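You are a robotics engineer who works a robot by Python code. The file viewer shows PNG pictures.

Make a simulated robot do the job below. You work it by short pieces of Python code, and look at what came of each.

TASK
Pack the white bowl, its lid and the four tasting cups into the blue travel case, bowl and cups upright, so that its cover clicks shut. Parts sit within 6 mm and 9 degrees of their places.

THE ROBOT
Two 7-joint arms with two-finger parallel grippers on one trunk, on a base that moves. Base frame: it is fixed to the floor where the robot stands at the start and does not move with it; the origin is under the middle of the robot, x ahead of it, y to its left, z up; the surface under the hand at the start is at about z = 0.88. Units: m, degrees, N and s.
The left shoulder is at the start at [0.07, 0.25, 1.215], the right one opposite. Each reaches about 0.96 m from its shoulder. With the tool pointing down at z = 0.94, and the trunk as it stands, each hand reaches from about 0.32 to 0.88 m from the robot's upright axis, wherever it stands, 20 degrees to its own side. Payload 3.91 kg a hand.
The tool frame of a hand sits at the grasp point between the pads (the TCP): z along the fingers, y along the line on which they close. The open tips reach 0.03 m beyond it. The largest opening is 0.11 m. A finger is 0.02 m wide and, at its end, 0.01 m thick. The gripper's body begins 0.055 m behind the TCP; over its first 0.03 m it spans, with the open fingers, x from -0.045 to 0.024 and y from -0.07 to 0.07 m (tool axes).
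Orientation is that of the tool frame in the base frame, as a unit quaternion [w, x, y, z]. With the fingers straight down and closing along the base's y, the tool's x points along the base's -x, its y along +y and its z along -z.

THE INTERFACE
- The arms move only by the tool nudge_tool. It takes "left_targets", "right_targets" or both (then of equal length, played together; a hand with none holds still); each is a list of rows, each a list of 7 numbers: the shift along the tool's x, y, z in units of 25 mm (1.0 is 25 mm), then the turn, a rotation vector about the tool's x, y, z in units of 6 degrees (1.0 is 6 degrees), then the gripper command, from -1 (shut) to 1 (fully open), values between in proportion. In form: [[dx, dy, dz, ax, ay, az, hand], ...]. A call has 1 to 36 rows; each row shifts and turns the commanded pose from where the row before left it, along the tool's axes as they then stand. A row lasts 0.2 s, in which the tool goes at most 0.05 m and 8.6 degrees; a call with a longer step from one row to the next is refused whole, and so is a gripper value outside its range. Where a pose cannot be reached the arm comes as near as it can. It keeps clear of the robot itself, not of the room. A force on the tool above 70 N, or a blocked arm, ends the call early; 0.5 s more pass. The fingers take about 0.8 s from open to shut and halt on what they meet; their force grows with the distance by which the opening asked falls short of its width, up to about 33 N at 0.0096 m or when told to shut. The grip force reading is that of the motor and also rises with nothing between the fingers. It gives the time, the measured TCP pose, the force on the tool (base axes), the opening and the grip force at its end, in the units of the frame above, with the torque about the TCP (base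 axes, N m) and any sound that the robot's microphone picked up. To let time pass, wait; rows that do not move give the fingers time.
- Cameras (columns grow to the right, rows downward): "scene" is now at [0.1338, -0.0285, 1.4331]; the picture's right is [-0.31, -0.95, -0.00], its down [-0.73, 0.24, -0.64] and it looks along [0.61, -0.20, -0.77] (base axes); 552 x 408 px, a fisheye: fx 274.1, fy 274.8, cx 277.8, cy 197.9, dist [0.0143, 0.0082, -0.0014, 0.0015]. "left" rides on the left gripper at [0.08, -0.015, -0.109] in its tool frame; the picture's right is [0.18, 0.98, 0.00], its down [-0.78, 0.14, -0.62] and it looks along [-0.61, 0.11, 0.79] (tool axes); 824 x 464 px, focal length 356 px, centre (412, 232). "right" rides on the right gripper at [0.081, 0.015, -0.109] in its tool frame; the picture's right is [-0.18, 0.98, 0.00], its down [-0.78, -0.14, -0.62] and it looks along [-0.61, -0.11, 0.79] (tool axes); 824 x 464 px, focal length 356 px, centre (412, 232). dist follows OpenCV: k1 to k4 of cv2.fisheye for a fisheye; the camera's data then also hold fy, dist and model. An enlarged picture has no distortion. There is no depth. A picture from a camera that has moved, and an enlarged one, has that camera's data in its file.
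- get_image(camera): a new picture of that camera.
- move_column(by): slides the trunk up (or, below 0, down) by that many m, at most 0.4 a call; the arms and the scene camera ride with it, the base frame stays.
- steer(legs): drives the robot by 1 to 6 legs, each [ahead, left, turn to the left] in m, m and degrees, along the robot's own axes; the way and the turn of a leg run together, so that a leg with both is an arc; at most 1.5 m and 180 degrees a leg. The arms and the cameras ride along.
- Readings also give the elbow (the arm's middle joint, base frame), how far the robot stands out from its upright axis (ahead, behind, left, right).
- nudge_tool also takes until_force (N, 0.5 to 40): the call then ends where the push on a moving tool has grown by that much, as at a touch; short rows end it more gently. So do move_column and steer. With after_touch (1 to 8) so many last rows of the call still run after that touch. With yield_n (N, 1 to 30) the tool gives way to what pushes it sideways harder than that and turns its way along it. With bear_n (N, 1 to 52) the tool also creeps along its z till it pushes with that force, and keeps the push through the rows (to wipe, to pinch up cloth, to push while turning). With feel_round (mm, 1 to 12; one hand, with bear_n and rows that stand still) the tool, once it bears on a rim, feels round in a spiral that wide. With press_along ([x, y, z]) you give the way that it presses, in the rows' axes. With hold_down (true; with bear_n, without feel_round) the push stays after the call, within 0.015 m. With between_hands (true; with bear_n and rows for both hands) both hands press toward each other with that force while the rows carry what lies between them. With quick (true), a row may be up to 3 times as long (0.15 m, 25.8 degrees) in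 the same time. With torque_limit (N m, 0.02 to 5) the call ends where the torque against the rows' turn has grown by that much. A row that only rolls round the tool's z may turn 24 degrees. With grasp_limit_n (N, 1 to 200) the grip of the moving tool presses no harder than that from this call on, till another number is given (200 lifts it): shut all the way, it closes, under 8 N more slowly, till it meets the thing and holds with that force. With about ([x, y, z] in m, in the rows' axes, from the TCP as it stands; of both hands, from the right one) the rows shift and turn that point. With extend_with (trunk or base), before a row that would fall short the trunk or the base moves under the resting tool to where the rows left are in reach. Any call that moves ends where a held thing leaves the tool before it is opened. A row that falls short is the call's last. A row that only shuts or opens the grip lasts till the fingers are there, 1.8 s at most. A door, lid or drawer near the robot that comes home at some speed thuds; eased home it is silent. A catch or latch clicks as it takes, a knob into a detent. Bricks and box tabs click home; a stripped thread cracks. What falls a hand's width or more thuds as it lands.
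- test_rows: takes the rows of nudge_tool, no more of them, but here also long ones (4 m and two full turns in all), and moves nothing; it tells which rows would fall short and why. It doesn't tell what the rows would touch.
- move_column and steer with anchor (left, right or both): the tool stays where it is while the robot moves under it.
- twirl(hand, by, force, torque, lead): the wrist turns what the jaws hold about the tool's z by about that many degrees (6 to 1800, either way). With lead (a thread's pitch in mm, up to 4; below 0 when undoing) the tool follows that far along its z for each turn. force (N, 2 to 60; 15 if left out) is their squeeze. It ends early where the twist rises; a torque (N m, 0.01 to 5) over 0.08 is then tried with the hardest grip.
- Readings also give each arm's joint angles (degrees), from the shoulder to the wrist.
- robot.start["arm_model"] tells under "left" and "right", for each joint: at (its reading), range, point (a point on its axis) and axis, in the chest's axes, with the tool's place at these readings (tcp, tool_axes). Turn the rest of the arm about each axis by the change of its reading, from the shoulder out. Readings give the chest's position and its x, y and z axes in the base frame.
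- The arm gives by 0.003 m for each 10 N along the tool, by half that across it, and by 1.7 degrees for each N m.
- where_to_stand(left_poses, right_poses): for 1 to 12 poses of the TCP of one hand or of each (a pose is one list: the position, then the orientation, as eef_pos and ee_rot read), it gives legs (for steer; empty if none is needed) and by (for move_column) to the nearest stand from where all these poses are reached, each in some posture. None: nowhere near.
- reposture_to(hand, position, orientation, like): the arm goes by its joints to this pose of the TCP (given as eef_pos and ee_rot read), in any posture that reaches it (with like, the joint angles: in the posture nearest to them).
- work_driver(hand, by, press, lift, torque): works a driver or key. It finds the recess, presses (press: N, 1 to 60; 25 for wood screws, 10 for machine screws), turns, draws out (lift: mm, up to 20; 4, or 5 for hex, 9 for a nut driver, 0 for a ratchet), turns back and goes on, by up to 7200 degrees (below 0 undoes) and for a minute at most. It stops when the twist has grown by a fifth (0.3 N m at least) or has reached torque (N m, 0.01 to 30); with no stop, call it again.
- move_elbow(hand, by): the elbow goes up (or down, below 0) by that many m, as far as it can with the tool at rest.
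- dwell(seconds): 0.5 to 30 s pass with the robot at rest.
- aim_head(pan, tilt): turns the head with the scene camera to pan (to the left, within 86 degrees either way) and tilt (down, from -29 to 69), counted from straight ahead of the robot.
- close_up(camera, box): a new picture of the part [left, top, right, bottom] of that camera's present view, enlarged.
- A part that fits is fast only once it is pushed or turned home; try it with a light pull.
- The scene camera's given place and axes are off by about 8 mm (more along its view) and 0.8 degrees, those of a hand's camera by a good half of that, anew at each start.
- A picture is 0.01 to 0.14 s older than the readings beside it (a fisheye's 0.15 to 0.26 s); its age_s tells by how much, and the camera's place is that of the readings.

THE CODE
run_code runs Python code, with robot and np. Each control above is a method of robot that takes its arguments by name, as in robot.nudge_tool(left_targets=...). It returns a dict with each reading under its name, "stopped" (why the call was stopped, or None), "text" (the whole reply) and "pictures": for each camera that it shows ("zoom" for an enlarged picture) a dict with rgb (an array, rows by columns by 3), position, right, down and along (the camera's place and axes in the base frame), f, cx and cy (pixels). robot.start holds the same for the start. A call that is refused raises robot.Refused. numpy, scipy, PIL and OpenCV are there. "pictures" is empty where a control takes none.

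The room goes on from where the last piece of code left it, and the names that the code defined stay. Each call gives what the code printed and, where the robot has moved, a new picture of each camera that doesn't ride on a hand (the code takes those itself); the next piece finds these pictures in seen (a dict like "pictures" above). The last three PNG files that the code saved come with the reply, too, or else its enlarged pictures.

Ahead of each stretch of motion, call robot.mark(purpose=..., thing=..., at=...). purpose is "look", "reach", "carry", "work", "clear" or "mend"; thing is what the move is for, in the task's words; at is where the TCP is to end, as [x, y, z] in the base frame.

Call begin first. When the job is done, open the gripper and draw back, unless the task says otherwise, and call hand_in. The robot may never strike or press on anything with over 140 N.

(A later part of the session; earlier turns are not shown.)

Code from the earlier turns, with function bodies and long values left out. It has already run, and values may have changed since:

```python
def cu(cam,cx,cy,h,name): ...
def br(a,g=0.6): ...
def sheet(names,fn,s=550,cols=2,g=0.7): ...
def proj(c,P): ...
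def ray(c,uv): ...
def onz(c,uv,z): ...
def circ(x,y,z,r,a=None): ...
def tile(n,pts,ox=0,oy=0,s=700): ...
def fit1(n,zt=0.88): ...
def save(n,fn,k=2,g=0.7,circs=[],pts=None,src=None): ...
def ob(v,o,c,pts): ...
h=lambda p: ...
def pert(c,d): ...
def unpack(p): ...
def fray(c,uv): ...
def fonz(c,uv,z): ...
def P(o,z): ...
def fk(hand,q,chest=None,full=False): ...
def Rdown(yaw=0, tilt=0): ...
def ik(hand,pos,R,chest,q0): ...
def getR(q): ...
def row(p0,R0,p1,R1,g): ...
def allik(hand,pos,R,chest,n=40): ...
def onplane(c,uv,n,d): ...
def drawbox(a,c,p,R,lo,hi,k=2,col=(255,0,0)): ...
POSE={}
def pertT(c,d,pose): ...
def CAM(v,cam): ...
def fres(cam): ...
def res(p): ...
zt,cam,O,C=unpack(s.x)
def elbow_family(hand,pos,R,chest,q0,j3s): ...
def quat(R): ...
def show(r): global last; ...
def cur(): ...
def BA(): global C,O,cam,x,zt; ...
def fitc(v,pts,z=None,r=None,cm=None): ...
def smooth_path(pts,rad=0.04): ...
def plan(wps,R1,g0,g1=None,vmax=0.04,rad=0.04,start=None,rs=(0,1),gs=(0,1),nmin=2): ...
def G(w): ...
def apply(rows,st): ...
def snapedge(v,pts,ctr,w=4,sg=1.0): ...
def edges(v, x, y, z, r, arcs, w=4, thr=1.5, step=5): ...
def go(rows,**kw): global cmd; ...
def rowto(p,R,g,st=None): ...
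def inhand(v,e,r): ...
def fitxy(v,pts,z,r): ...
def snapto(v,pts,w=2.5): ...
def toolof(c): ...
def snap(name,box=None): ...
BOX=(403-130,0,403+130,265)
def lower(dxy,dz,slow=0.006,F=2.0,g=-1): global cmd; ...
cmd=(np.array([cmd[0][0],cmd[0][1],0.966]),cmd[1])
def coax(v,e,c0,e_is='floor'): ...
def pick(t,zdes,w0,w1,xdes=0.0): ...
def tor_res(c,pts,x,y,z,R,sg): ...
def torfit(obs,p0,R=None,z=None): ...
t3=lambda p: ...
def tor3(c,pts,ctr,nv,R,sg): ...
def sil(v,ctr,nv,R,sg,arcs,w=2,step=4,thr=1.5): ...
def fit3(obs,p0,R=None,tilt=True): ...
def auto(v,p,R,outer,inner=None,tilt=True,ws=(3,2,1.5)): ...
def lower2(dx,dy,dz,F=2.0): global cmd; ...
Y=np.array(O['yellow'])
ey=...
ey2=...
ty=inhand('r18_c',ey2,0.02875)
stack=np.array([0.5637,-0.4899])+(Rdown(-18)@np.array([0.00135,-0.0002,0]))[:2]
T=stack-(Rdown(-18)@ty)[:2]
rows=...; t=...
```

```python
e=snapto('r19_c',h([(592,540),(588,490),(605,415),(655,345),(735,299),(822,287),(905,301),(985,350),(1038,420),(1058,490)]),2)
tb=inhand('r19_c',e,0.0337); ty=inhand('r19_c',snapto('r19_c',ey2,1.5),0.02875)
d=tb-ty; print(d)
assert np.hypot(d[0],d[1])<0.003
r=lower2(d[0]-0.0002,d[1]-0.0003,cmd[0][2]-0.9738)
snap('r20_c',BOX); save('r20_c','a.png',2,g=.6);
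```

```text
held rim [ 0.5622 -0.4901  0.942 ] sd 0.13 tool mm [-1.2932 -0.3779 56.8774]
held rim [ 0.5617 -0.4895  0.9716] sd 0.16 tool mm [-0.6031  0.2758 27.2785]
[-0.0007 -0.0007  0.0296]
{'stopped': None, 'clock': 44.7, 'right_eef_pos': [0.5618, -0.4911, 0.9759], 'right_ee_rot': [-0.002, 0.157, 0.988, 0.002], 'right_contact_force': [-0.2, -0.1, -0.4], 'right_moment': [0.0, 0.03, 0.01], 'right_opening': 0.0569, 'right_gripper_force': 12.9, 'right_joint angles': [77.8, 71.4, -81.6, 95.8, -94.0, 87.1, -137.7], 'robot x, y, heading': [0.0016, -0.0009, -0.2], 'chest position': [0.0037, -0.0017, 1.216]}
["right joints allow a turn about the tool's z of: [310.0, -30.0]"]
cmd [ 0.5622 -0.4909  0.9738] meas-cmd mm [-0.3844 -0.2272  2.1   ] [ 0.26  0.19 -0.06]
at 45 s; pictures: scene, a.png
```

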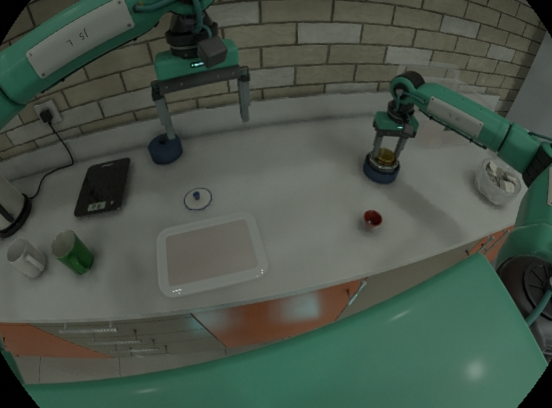

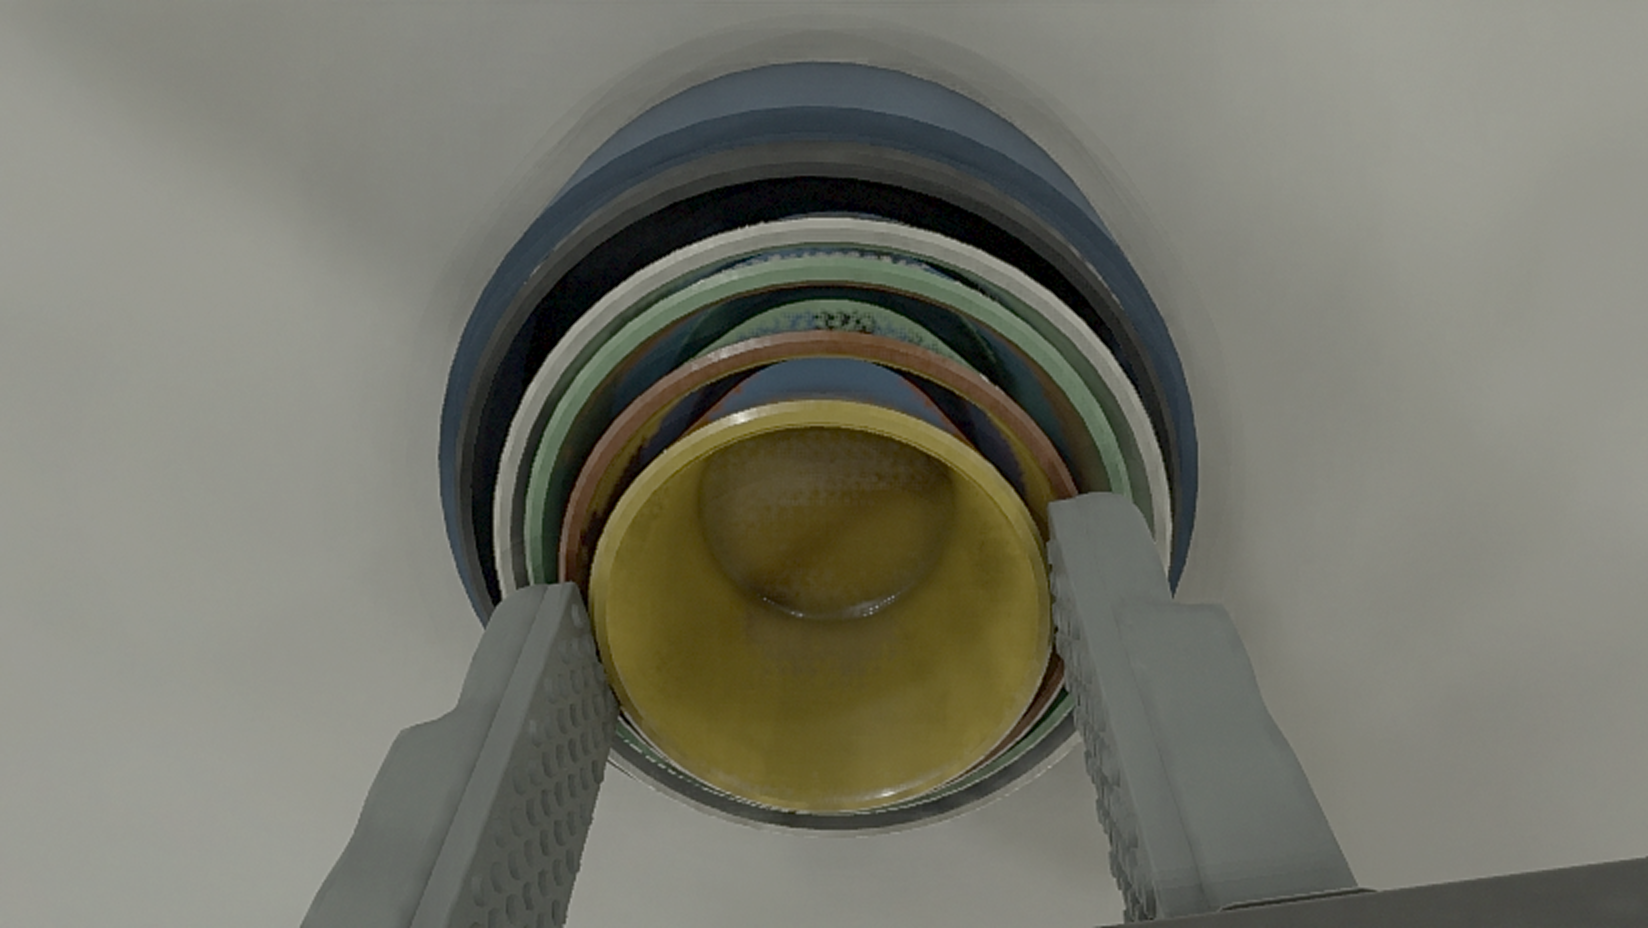

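```python
e=snapto('r20_c',h([(560,575),(565,520),(595,440),(660,376),(740,340),(825,330),(915,344),(1000,388),(1055,450),(1075,488),(1052,690),(1015,738)]),2)
tb=inhand('r20_c',e,0.0337)
robot.mark(purpose='clear',thing='yellow tasting cup',at=[0.562,-0.491,1.0])
r=go([[0,0,0,0,0,0,G(0.063)]])
snap('r21_c',BOX); save('r21_c','b.png',2,g=.6);
cmd21=cmd
Rd=np.array(O['red'])+[-0.001,-0.0005]
robot.mark(purpose='reach',thing='red tasting cup',at=[float(Rd[0]),float(Rd[1]),0.944])
rows=plan([[*cmd[0][:2],1.01],[*Rd,1.01],[*Rd,0.954]],Rdown(-18),G(0.063),G(0.066),vmax=0.04,rad=0.035,start=cmd,gs=(0.3,0.6))
t=robot.test_rows(right_targets=rows); print(len(rows),t['text'])
r=go(rows)
snap('r22_c',BOX); save('r22_c','a.png',2,g=.7,src=CAM('r22_c',cam),circs=[(*O['red'],zt+C['red','top'][0],C['red','top'][1])]);
```

```text
held rim [ 0.5638 -0.4907  0.9417] sd 0.15 tool mm [ 0.3873  0.8694 32.8023]
{'stopped': None, 'clock': 45.2, 'right_eef_pos': [0.5627, -0.4901, 0.9758], 'right_ee_rot': [-0.003, 0.157, 0.988, 0.003], 'right_contact_force': [-0.5, -0.6, 0.0], 'right_moment': [-0.01, -0.03, -0.04], 'right_opening': 0.0632, 'right_gripper_force': 0.1, 'right_joint angles': [77.7, 71.4, -81.6, 95.9, -94.0, 87.0, -137.6], 'robot x, y, heading': [0.0016, -0.0009, -0.2], 'chest position': [0.0036, -0.0016, 1.216]}
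["right joints allow a turn about the tool's z of: [310.0, -30.0]"]
cmd [ 0.5622 -0.4909  0.9738] meas-cmd mm [0.5156 0.7728 2.    ] [ 0.39  0.29 -0.06]
10 every row is in reach
{'stopped': None, 'clock': 47.8, 'right_eef_pos': [0.402, -0.3531, 0.9556], 'right_ee_rot': [-0.001, 0.158, 0.987, -0.002], 'right_contact_force': [0.1, 0.1, 0.3], 'right_moment': [-0.03, -0.01, 0.04], 'right_opening': 0.066, 'right_gripper_force': 0.0, 'right_joint angles': [73.0, 78.2, -84.6, 132.0, -100.3, 84.2, -107.6], 'robot x, y, heading': [0.0016, -0.0009, -0.2], 'chest position': [0.004, -0.0007, 1.2167]}
["right joints allow a turn about the tool's z of: [280.0, -60.0]"]
cmd [ 0.4008 -0.3541  0.954 ] meas-cmd mm [1.1575 1.0152 1.6   ] [-0.21  0.15 -0.19]
at 48 s; pictures: scene, b.png, a.png
```

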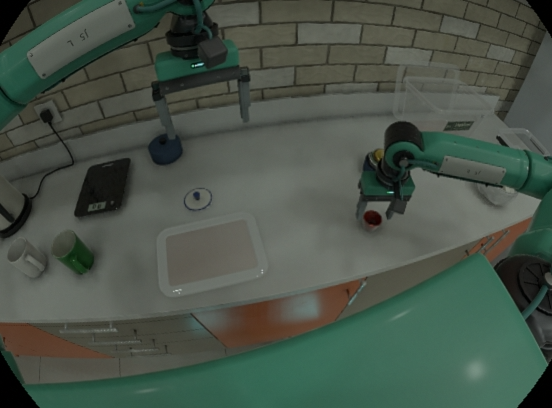

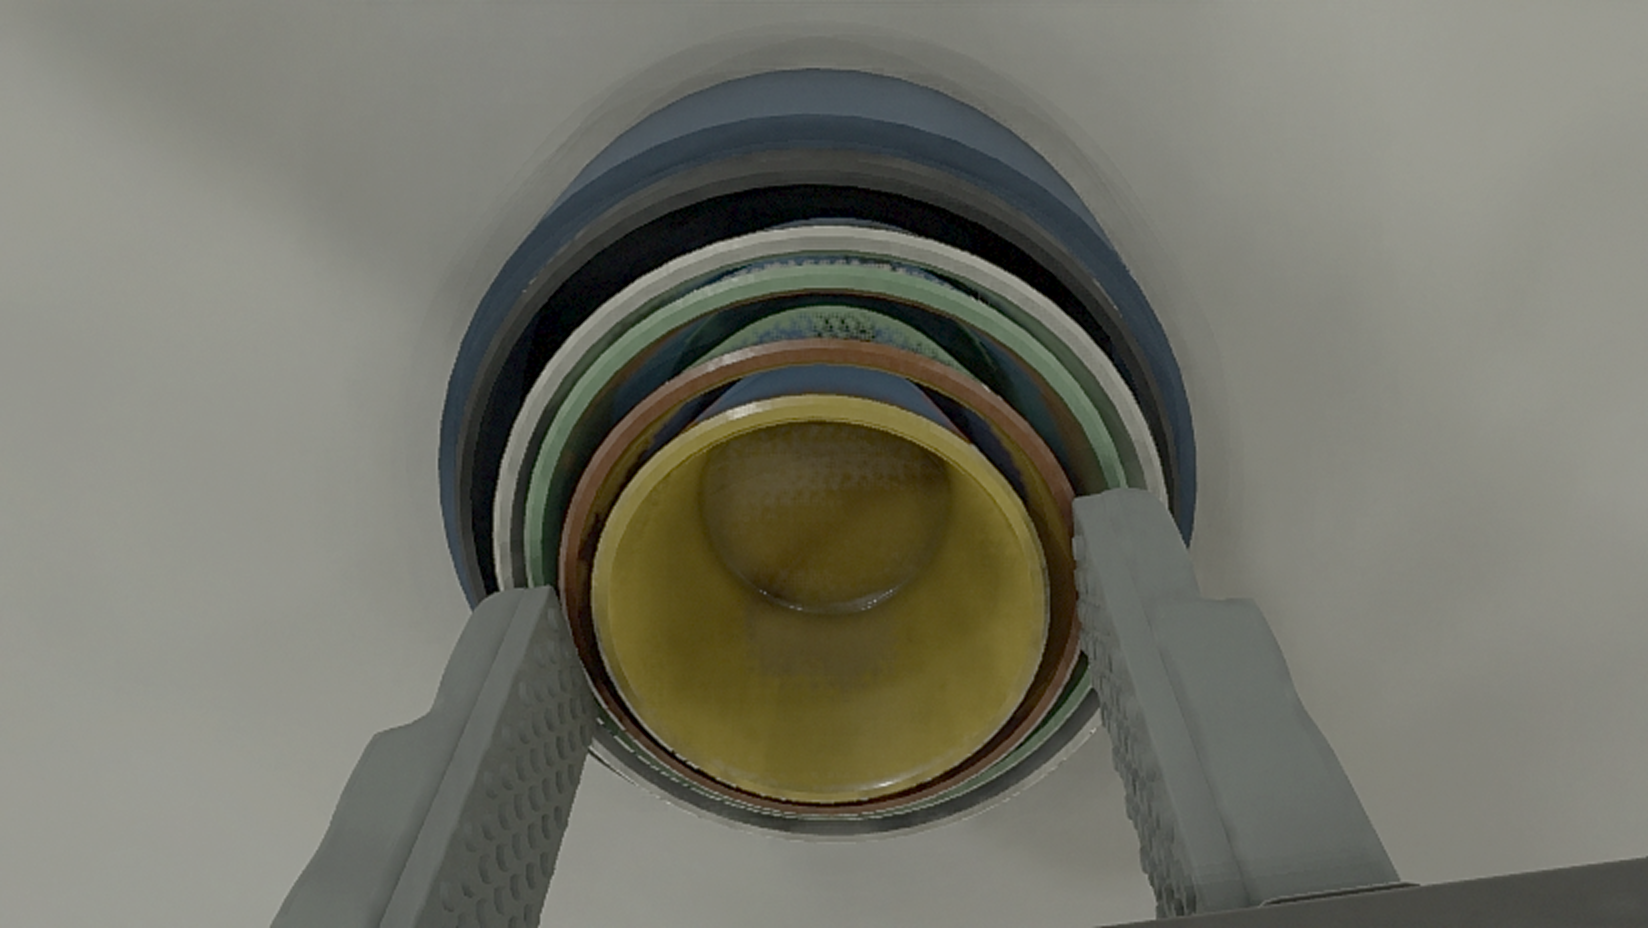

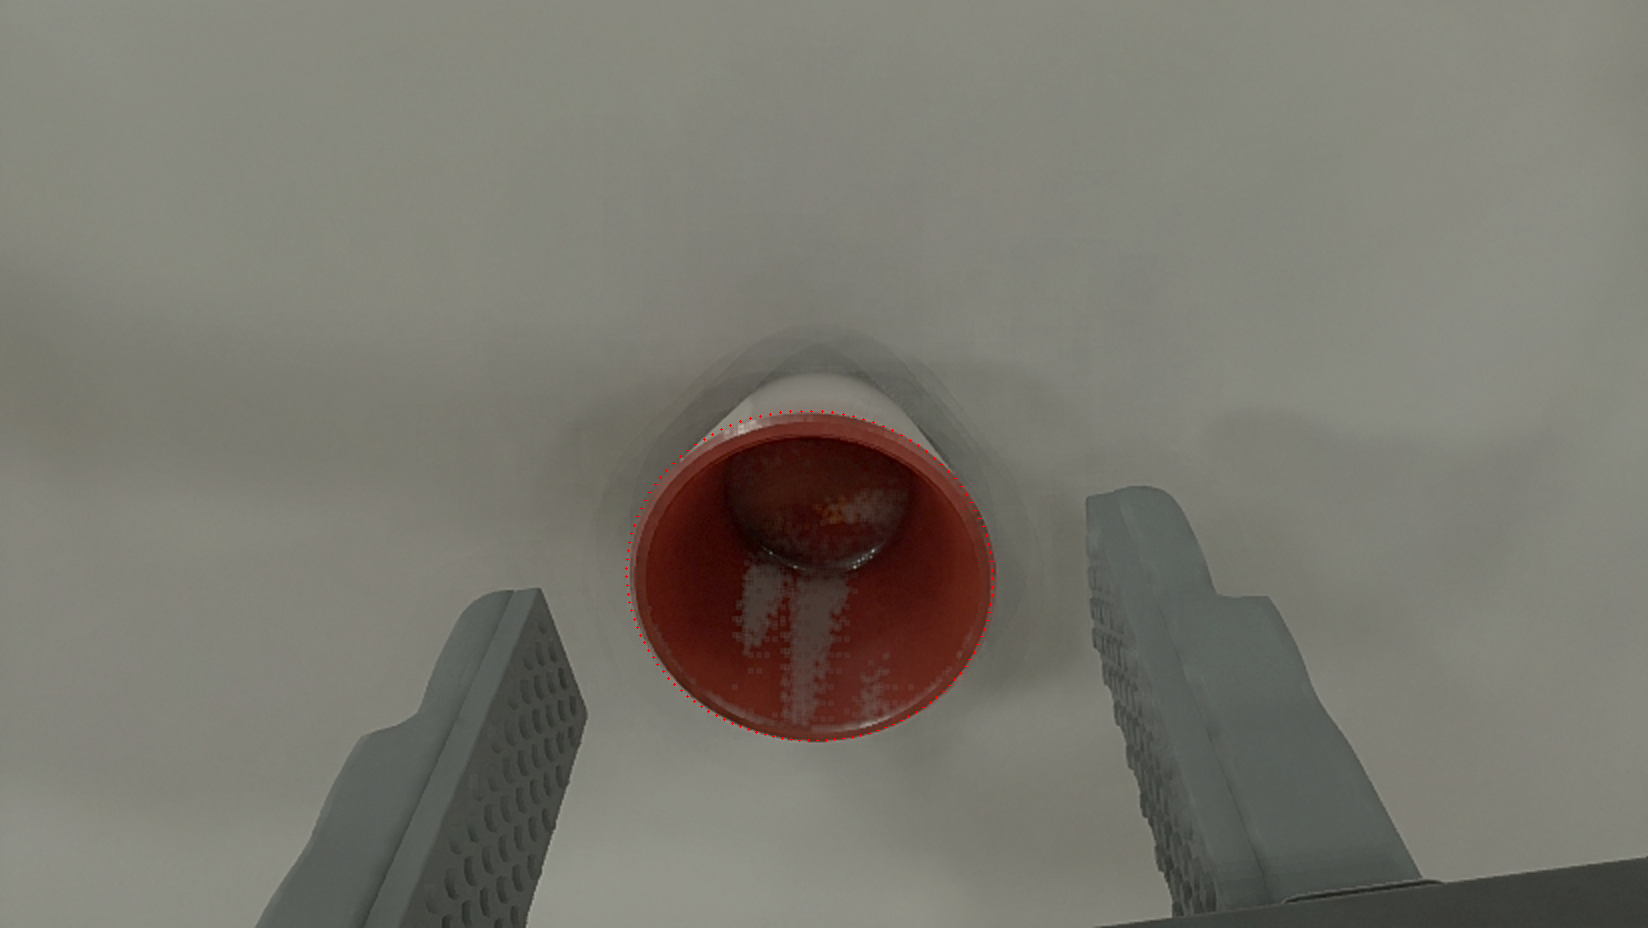

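```python
e=snapto('r21_c',h([(591,600),(607,520),(657,452),(735,407),(820,393),(903,407),(978,452),(1030,522),(1050,600),(1032,680),(982,746),(903,789),(820,803),(737,788),(660,742),(609,677)]),2)
tY=inhand('r21_c',e,0.02875)
e=snapto('r21_c',h([(560,580),(565,528),(595,448),(660,384),(740,348),(825,338),(915,352),(1000,396),(1055,460),(1072,492),(1062,690),(1015,750),(930,797),(820,816),(710,795),(630,740)]),2)
tb=inhand('r21_c',e,0.0337)
er=snapto('r22_c',h([(630,578),(643,513),(685,456),(745,423),(812,413),(880,424),(940,460),(982,515),(996,578),(982,640),(942,695),(882,731),(815,742),(745,729),(686,693),(644,640)]),2)
t=inhand('r22_c',er,0.0235)
r=pick(t,0.0255,0.062,0.057,xdes=0.0005)
snap('r23_c',BOX); save('r23_c','a.png',2,g=.7);
```

```text
held rim [ 0.5635 -0.4906  0.9464] sd 0.09 tool mm [-0.5788  0.1859 29.0786]
held rim [ 0.5633 -0.4899  0.944 ] sd 0.26 tool mm [-0.1742  0.7518 31.4343]
held rim [ 0.4017 -0.353   0.919 ] sd 0.17 tool mm [ 0.7752 -0.8324 34.906 ]
{'stopped': None, 'clock': 49.5, 'right_eef_pos': [0.4009, -0.3537, 0.9467], 'right_ee_rot': [0.0, 0.155, 0.988, 0.0], 'right_contact_force': [-0.5, -0.4, 0.5], 'right_moment': [-0.01, -0.01, 0.01], 'right_opening': 0.0464, 'right_gripper_force': 13.1, 'right_joint angles': [71.9, 78.3, -85.2, 131.9, -101.4, 82.9, -108.0], 'robot x, y, heading': [0.0016, -0.0009, -0.2], 'chest position': [0.004, -0.0007, 1.2167]}
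["right joints allow a turn about the tool's z of: [280.0, -60.0]"]
cmd [ 0.4003 -0.3548  0.9446] meas-cmd mm [0.5765 1.1218 2.106 ] [-0.    0.    0.17]
at 50 s; pictures: scene, a.png
```

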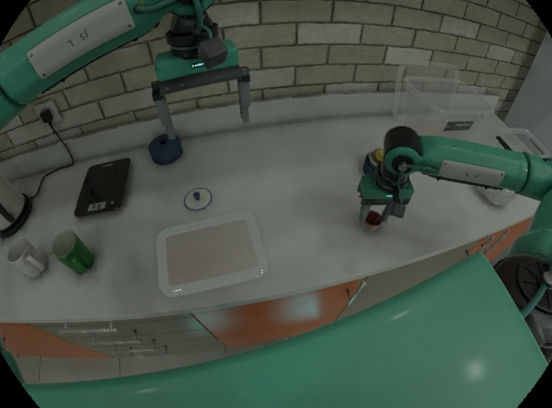

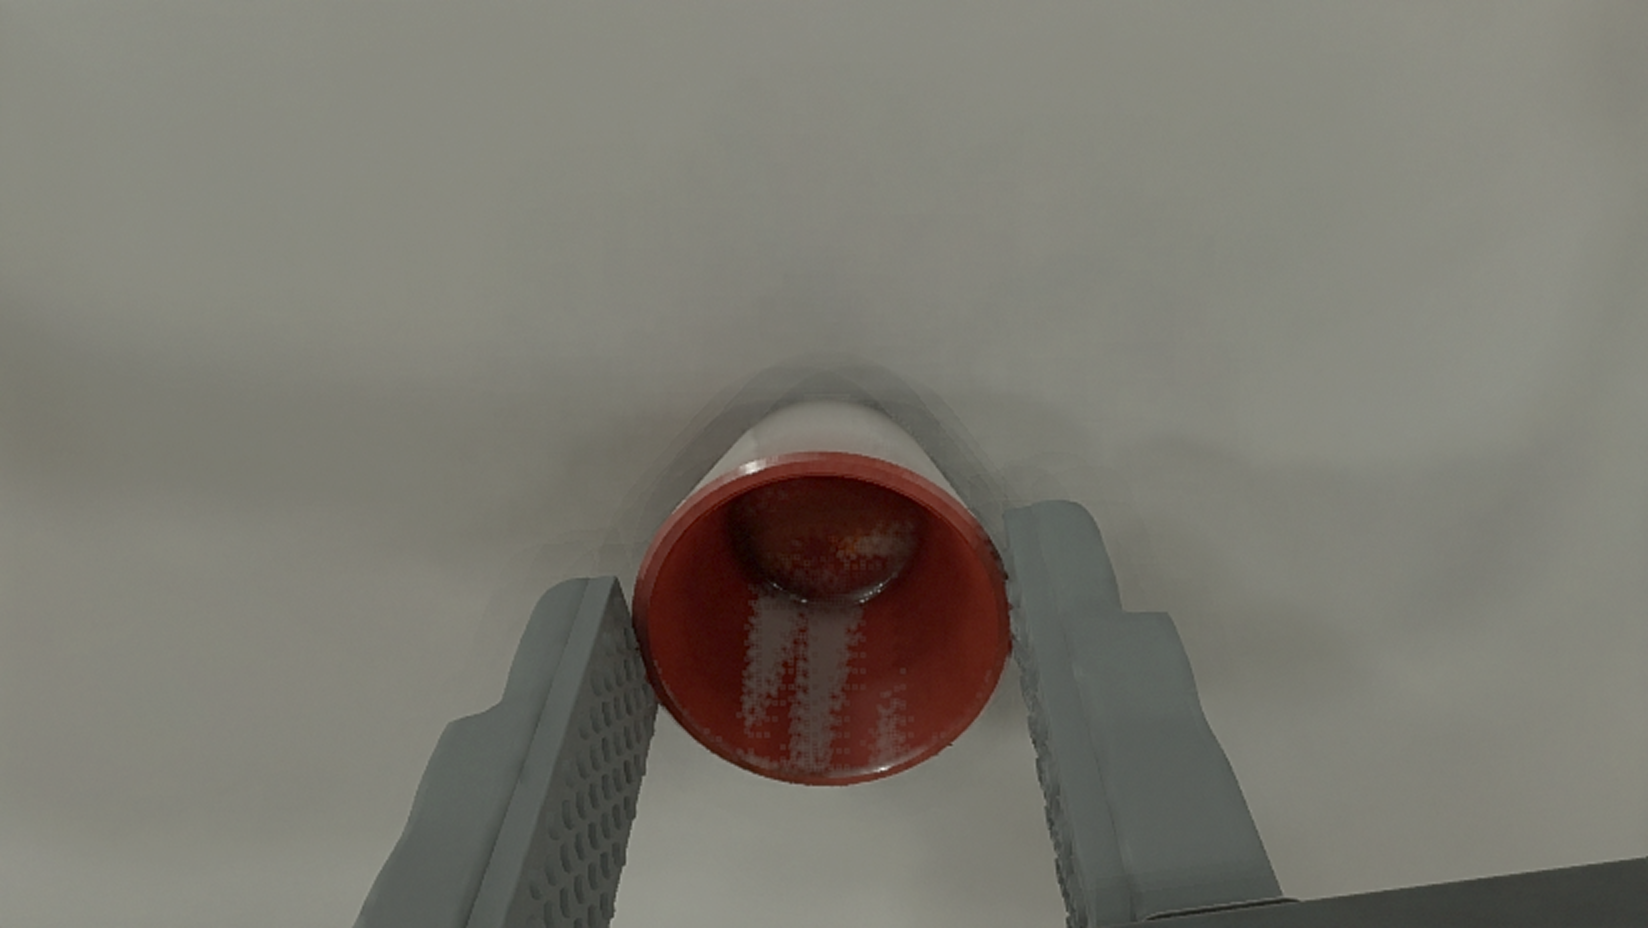

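```python
er2=snapto('r23_c',h([(633,620),(646,555),(690,497),(752,462),(822,451),(892,463),(953,499),(997,556),(1012,620),(997,684),(955,738),(892,774),(824,786),(752,774),(691,738),(648,684)]),2)
tr=inhand('r23_c',er2,0.0235)
stack=cmd21[0][:2]+(Rdown(-18)@tY)[:2]
T=stack-(Rdown(-18)@tr)[:2]; print(T)
if tr[2]<0.0278:
    robot.mark(purpose='carry',thing='red tasting cup',at=[float(T[0]),float(T[1]),0.977])
    rows=plan([[*cmd[0][:2],1.04],[*T,1.04],[*T,1.0]],Rdown(-18),-1,vmax=0.034,rad=0.035,start=cmd)
    t=robot.test_rows(right_targets=rows); print(len(rows),t['text'])
    r=go(rows)
    snap('r24_c',BOX); save('r24_c','a.png',2,g=.6);
```

```text
held rim [ 0.4016 -0.3547  0.9191] sd 0.16 tool mm [-0.5568  0.4132 26.0046]
[ 0.5621 -0.4911]
12 every row is in reach
{'stopped': None, 'clock': 52.3, 'right_eef_pos': [0.5638, -0.4915, 0.9991], 'right_ee_rot': [-0.001, 0.155, 0.988, 0.0], 'right_contact_force': [-0.3, -0.5, -0.1], 'right_moment': [0.0, -0.01, -0.02], 'right_opening': 0.0464, 'right_gripper_force': 13.0, 'right_joint angles': [78.2, 71.5, -78.7, 96.1, -93.8, 90.5, -137.9], 'robot x, y, heading': [0.0016, -0.0009, -0.2], 'chest position': [0.0039, -0.0022, 1.2175]}
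["right joints allow a turn about the tool's z of: [310.0, -30.0]"]
cmd [ 0.5621 -0.4911  1.    ] meas-cmd mm [ 1.6648 -0.4042 -0.9   ] [0.02 0.11 0.17]
at 52 s; pictures: scene, a.png
```

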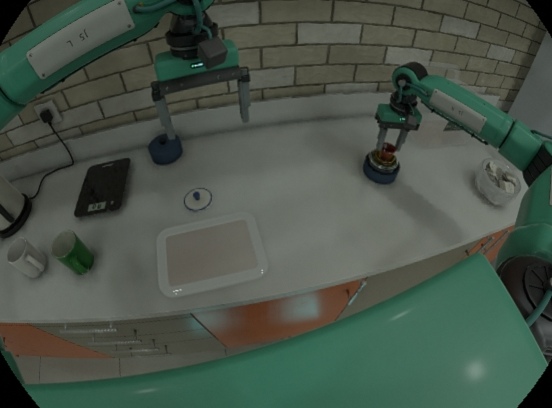

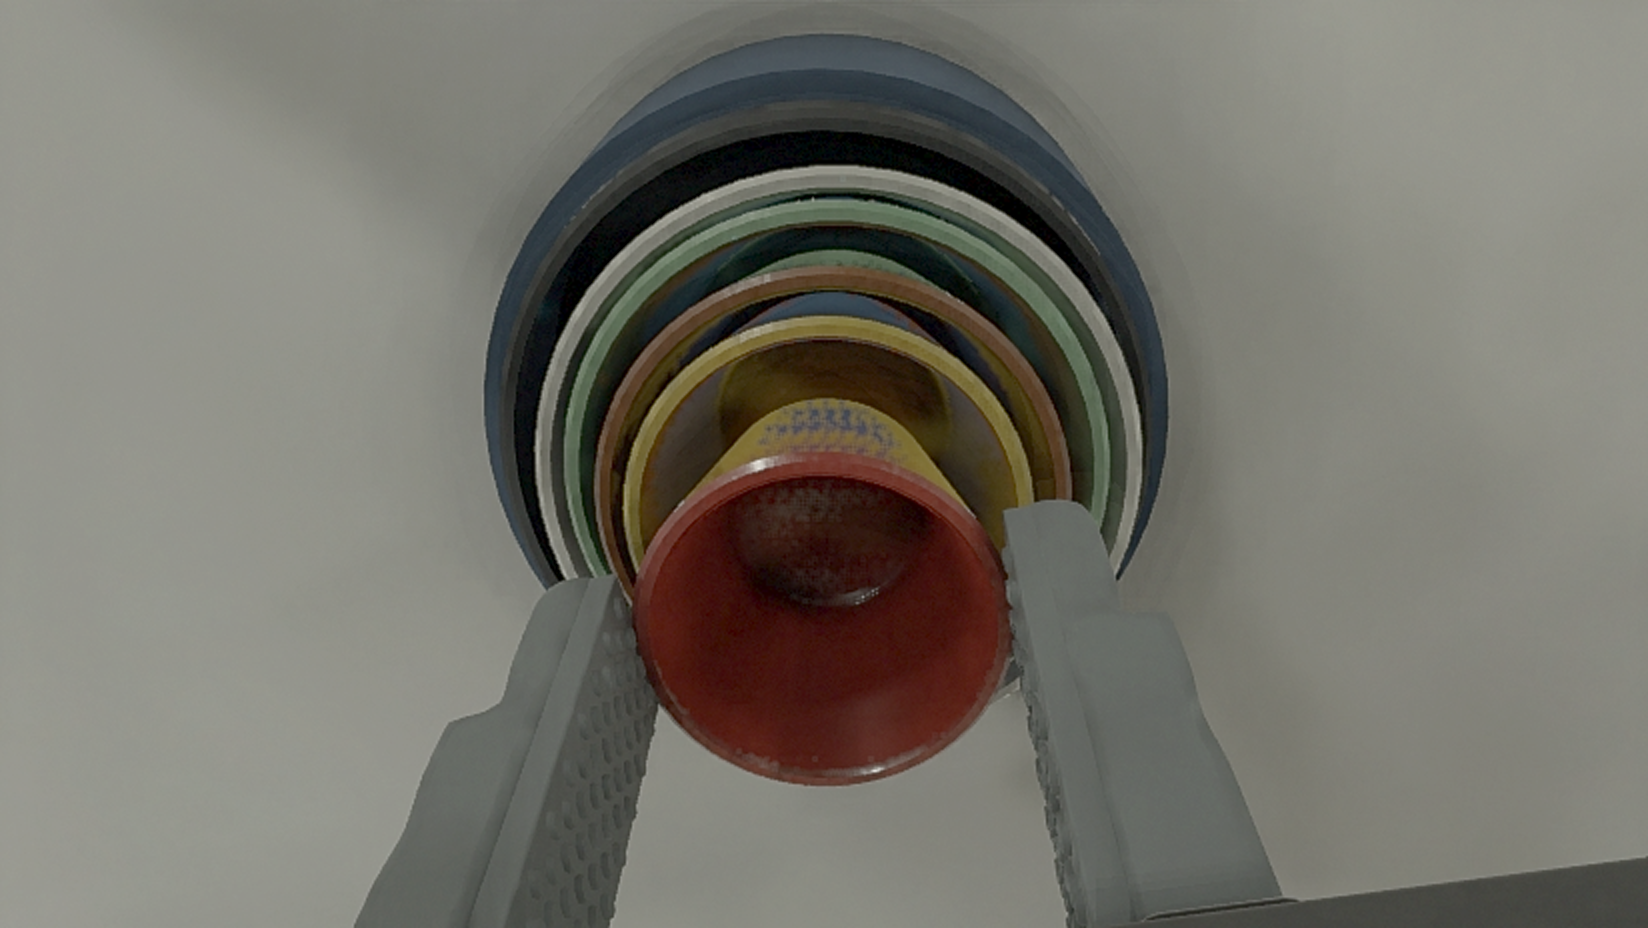

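```python
e=snapto('r24_c',h([(630,560),(622,505),(637,432),(683,368),(752,328),(828,316),(903,330),(970,373),(1016,435),(1033,495)]),2)
tY2=inhand('r24_c',e,0.02875); tr=inhand('r24_c',snapto('r24_c',er2,1.5),0.0235)
d=tY2-tr; print(d)
assert np.hypot(d[0],d[1])<0.004
r=lower2(d[0]-0.0003,d[1]-0.0003,min(tY2[2]-0.0328,cmd[0][2]-0.977))
snap('r25_c',BOX); save('r25_c','a.png',2,g=.6);
```

```text
held rim [ 0.5628 -0.4897  0.945 ] sd 0.04 tool mm [ 0.6072  0.9273 53.4848]
held rim [ 0.5639 -0.4907  0.9725] sd 0.18 tool mm [-0.5907  0.4374 25.9509]
[0.0012 0.0005 0.0275]
{'stopped': None, 'clock': 53.8, 'right_eef_pos': [0.5628, -0.4905, 0.9812], 'right_ee_rot': [-0.001, 0.155, 0.988, 0.0], 'right_contact_force': [0.0, 0.0, 0.0], 'right_moment': [-0.03, -0.03, 0.0], 'right_opening': 0.0464, 'right_gripper_force': 12.8, 'right_joint angles': [80.1, 71.6, -83.5, 96.1, -93.5, 87.4, -137.8], 'robot x, y, heading': [0.0016, -0.0009, -0.2], 'chest position': [0.0052, -0.0022, 1.2144]}
["right joints allow a turn about the tool's z of: [310.0, -30.0]"]
cmd [ 0.5613 -0.4906  0.9793] meas-cmd mm [1.4601 0.1377 1.8848] [0.02 0.11 0.17]
at 54 s; pictures: scene, a.png
```

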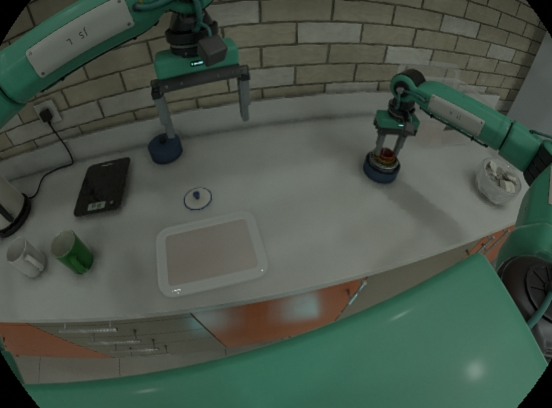

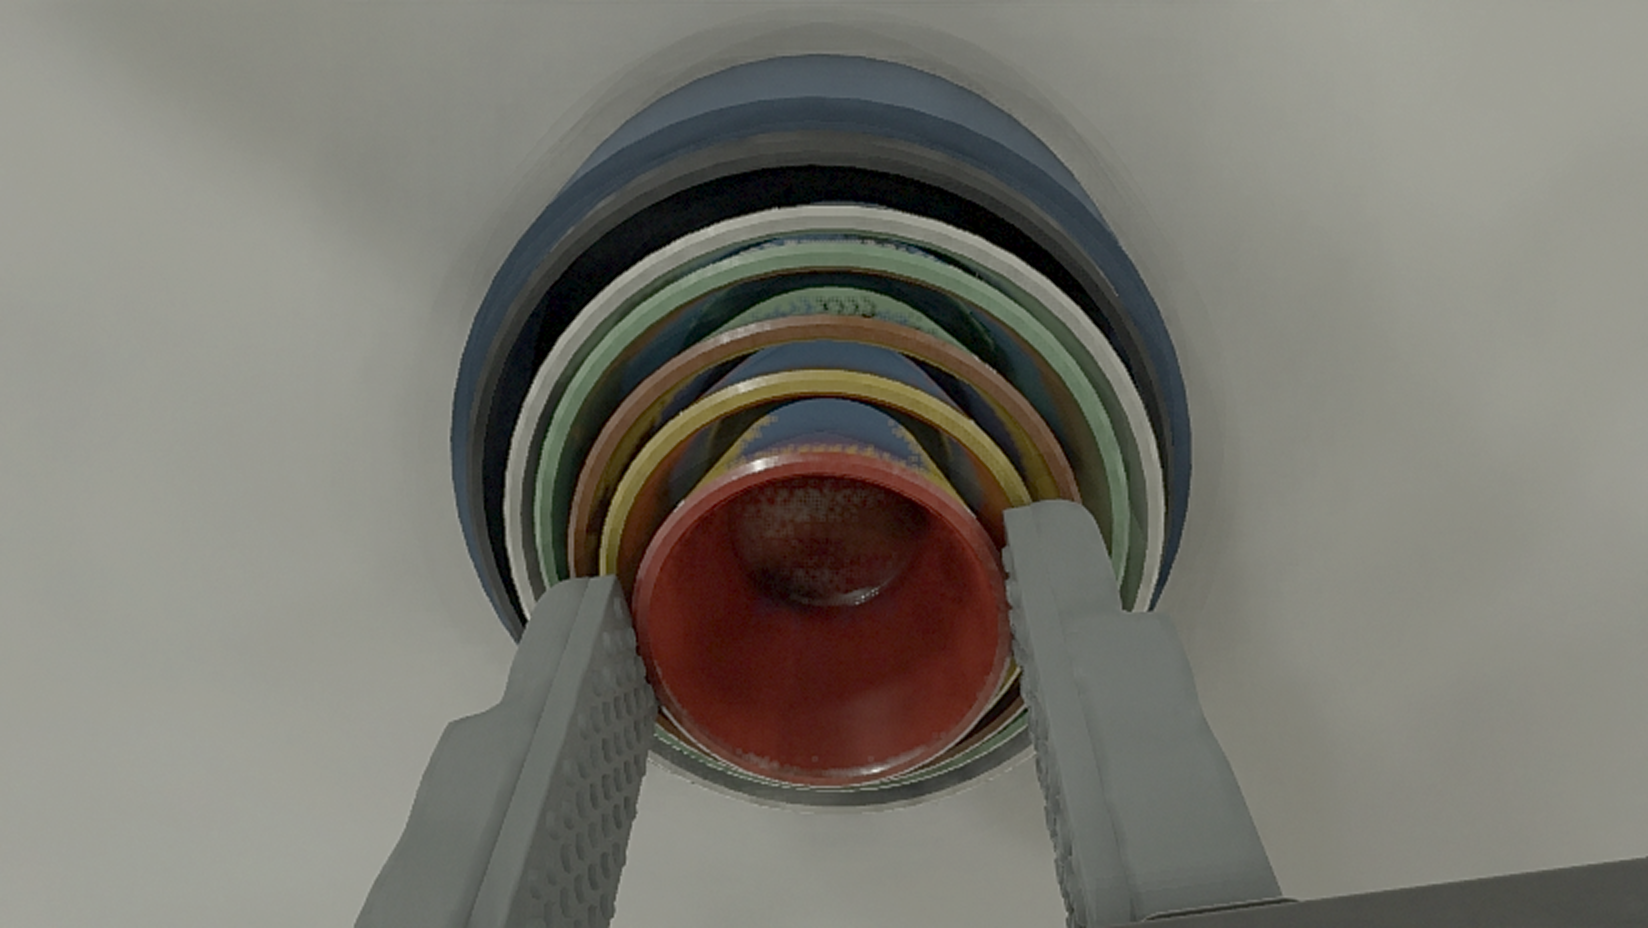

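```python
e=snapto('r25_c',h([(600,570),(612,505),(655,435),(735,382),(823,369),(905,383),(985,435),(1028,498),(1012,680)]),2)
tY2=inhand('r25_c',e,0.02875)
dz=float(np.clip(tY2[2]-0.0322,0,0.003)); print(dz)
robot.mark(purpose='clear',thing='red tasting cup',at=[0.561,-0.491,0.977])
r=go([[0,0,dz/0.025,0,0,0,-1],[0,0,0,0,0,0,G(0.053)]])
snap('r26_c',BOX); save('r26_c','a.png',2,g=.6);
cu('scene',383,161,20,'s26'); save('s26','b.png',3,g=.6);
```

```text
held rim [ 0.5622 -0.4905  0.9448] sd 0.03 tool mm [ 0.2061  0.5184 34.8778]
0.002677843223224126
{'stopped': None, 'clock': 54.7, 'right_eef_pos': [0.5627, -0.4895, 0.9784], 'right_ee_rot': [-0.001, 0.155, 0.988, 0.001], 'right_contact_force': [0.7, 0.5, -0.7], 'right_moment': [0.01, -0.03, -0.02], 'right_opening': 0.0532, 'right_gripper_force': 0.1, 'right_joint angles': [79.8, 71.5, -83.5, 96.1, -93.5, 87.1, -137.7], 'robot x, y, heading': [0.0016, -0.0009, -0.2], 'chest position': [0.005, -0.0022, 1.2144]}
["right joints allow a turn about the tool's z of: [310.0, -30.0]"]
cmd [ 0.5613 -0.4906  0.9766] meas-cmd mm [1.3601 1.1377 1.7626] [0.13 0.1  0.17]
at 55 s; pictures: scene, a.png, b.png
```

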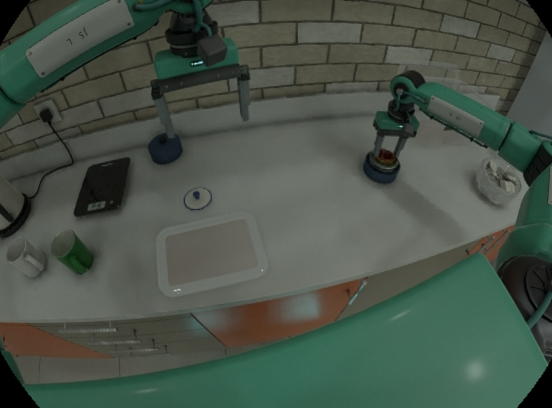

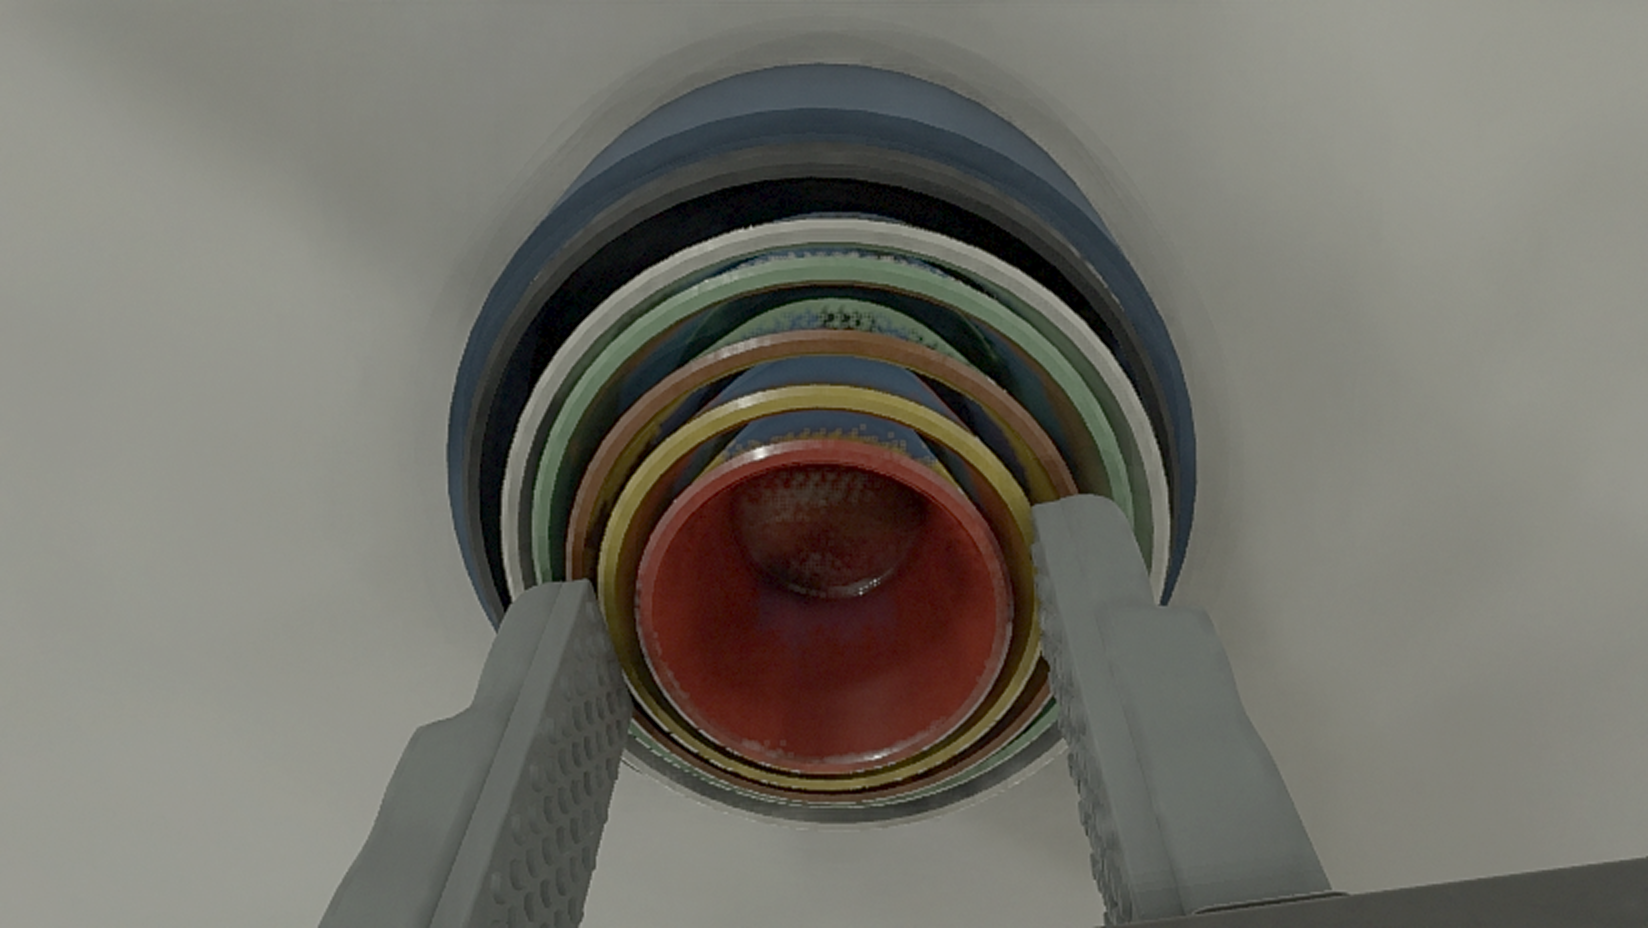

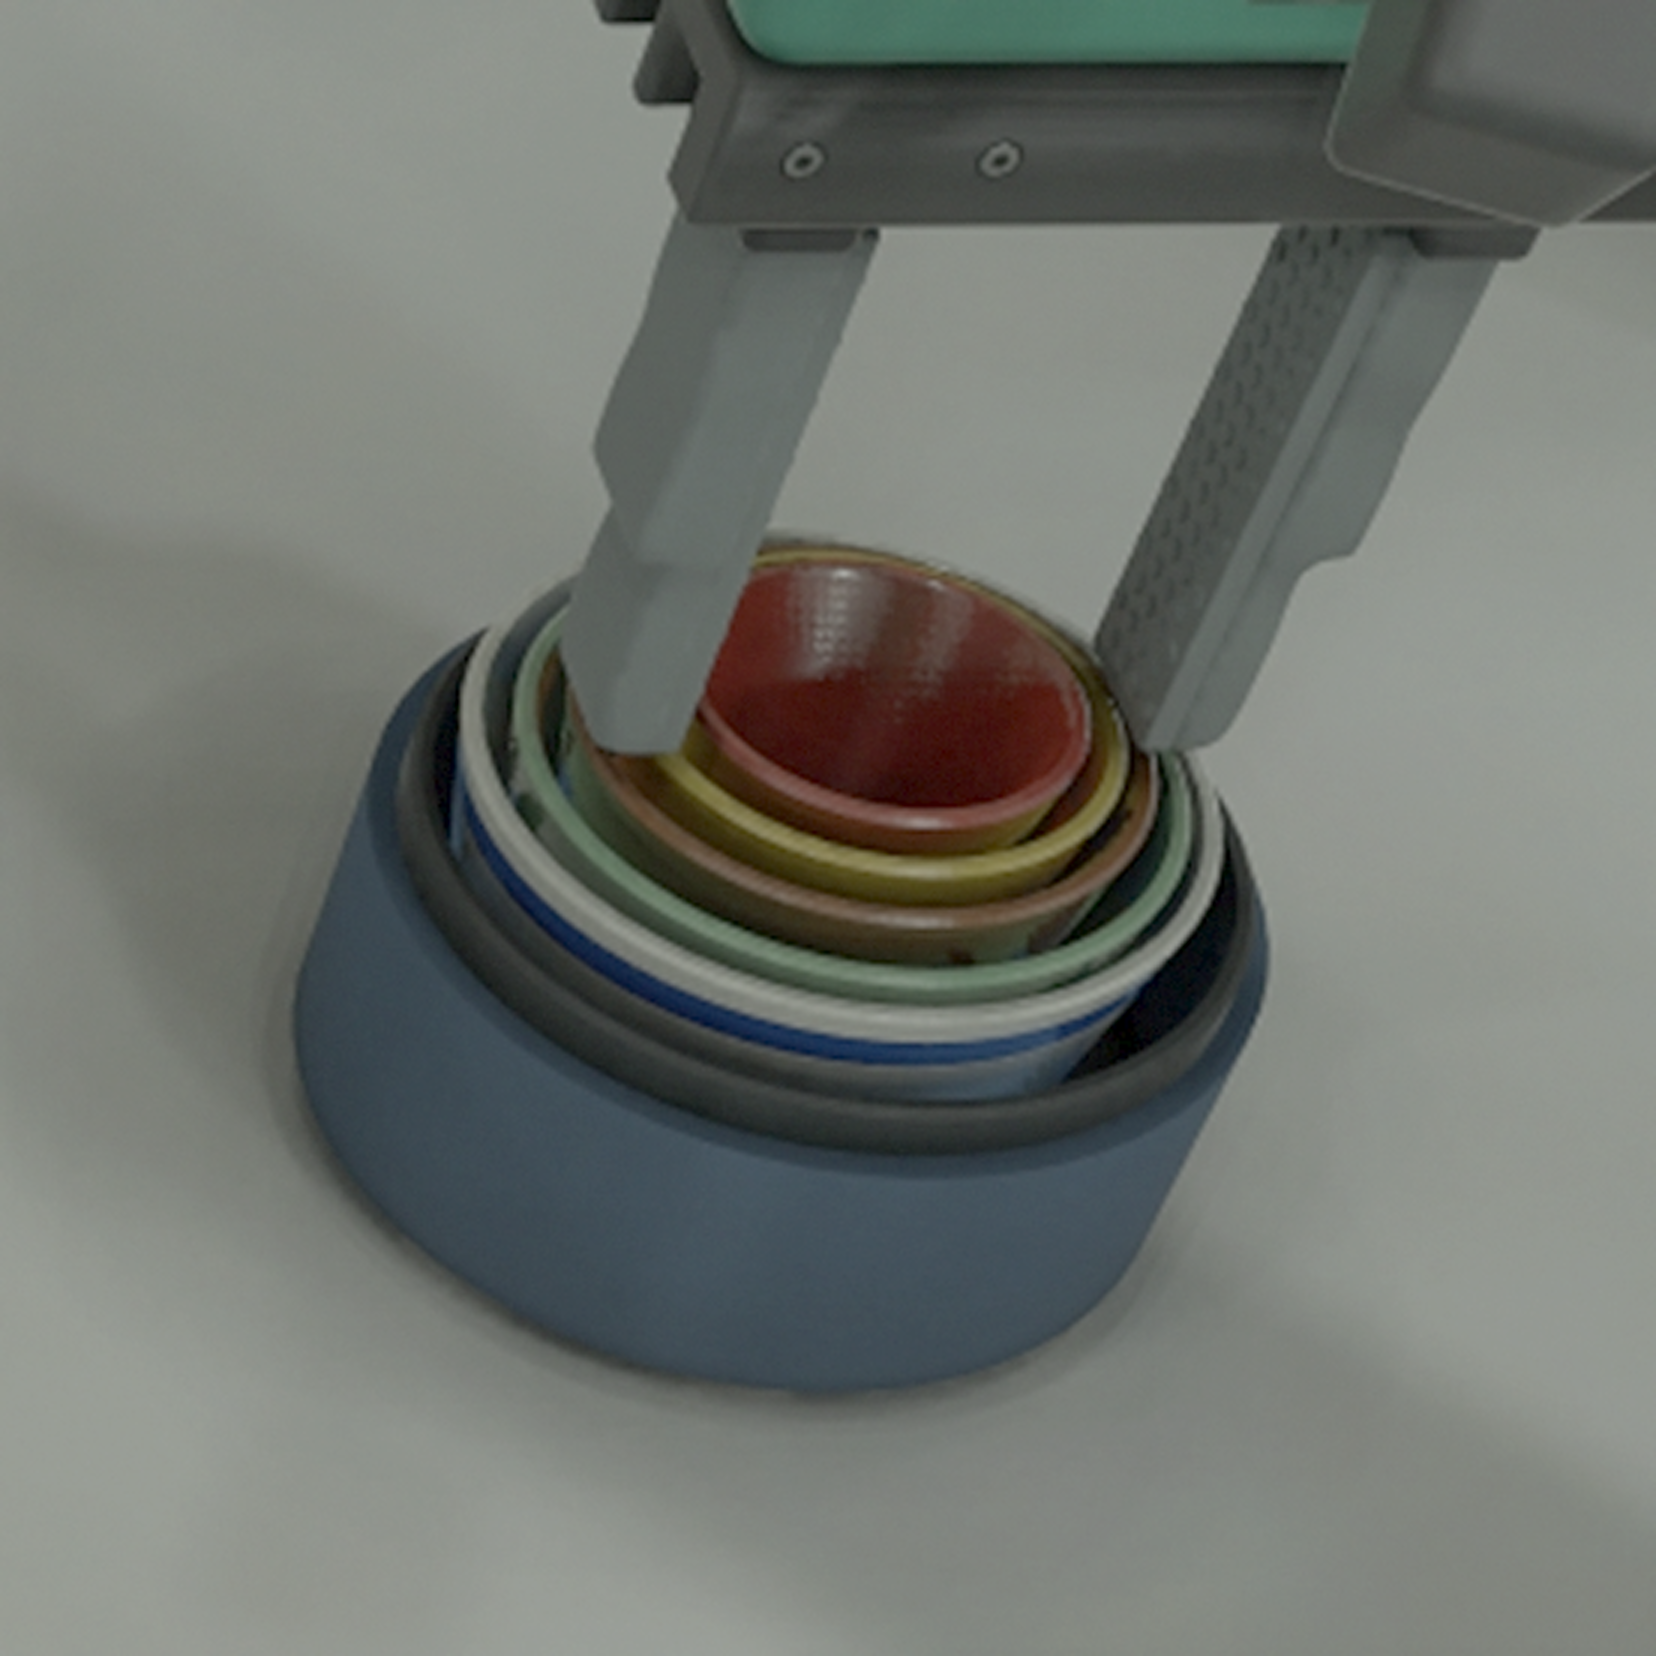

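```python
e=snapto('r26_c',h([(637,608),(650,543),(693,486),(755,451),(825,440),(894,452),(955,487),(998,544),(1013,608),(998,672),(956,726),(894,762),(826,774),(755,762),(694,726),(652,672)]),2)
tR=inhand('r26_c',e,0.0235)
e=snapto('r26_c',h([(490,615),(460,545),(447,450),(462,355),(515,260),(1130,265),(1175,350),(1196,455),(1185,550)]),2)
tK=inhand('r26_c',e,0.0532)
cu('scene',198,198,19,'s_lid3'); save('s_lid3','a.png',3,g=.7)
cu('scene',165,149,20,'s_cover3'); save('s_cover3','b.png',3,g=.5)
cu('left',444,152,38,'l_lid3'); POSE['l_lid3']=(np.array(last['left_eef_pos']),getR(last['left_ee_rot'])); save('l_lid3','c.png',2,g=.7);
```

```text
held rim [ 0.5627 -0.4892  0.9496] sd 0.1 tool mm [ 0.3087  0.7711 27.2251]
held rim [ 0.5638 -0.4906  0.9191] sd 0.14 tool mm [-1.2482 -0.3633 57.6344]
at 55 s; pictures: a.png, b.png, c.png
```

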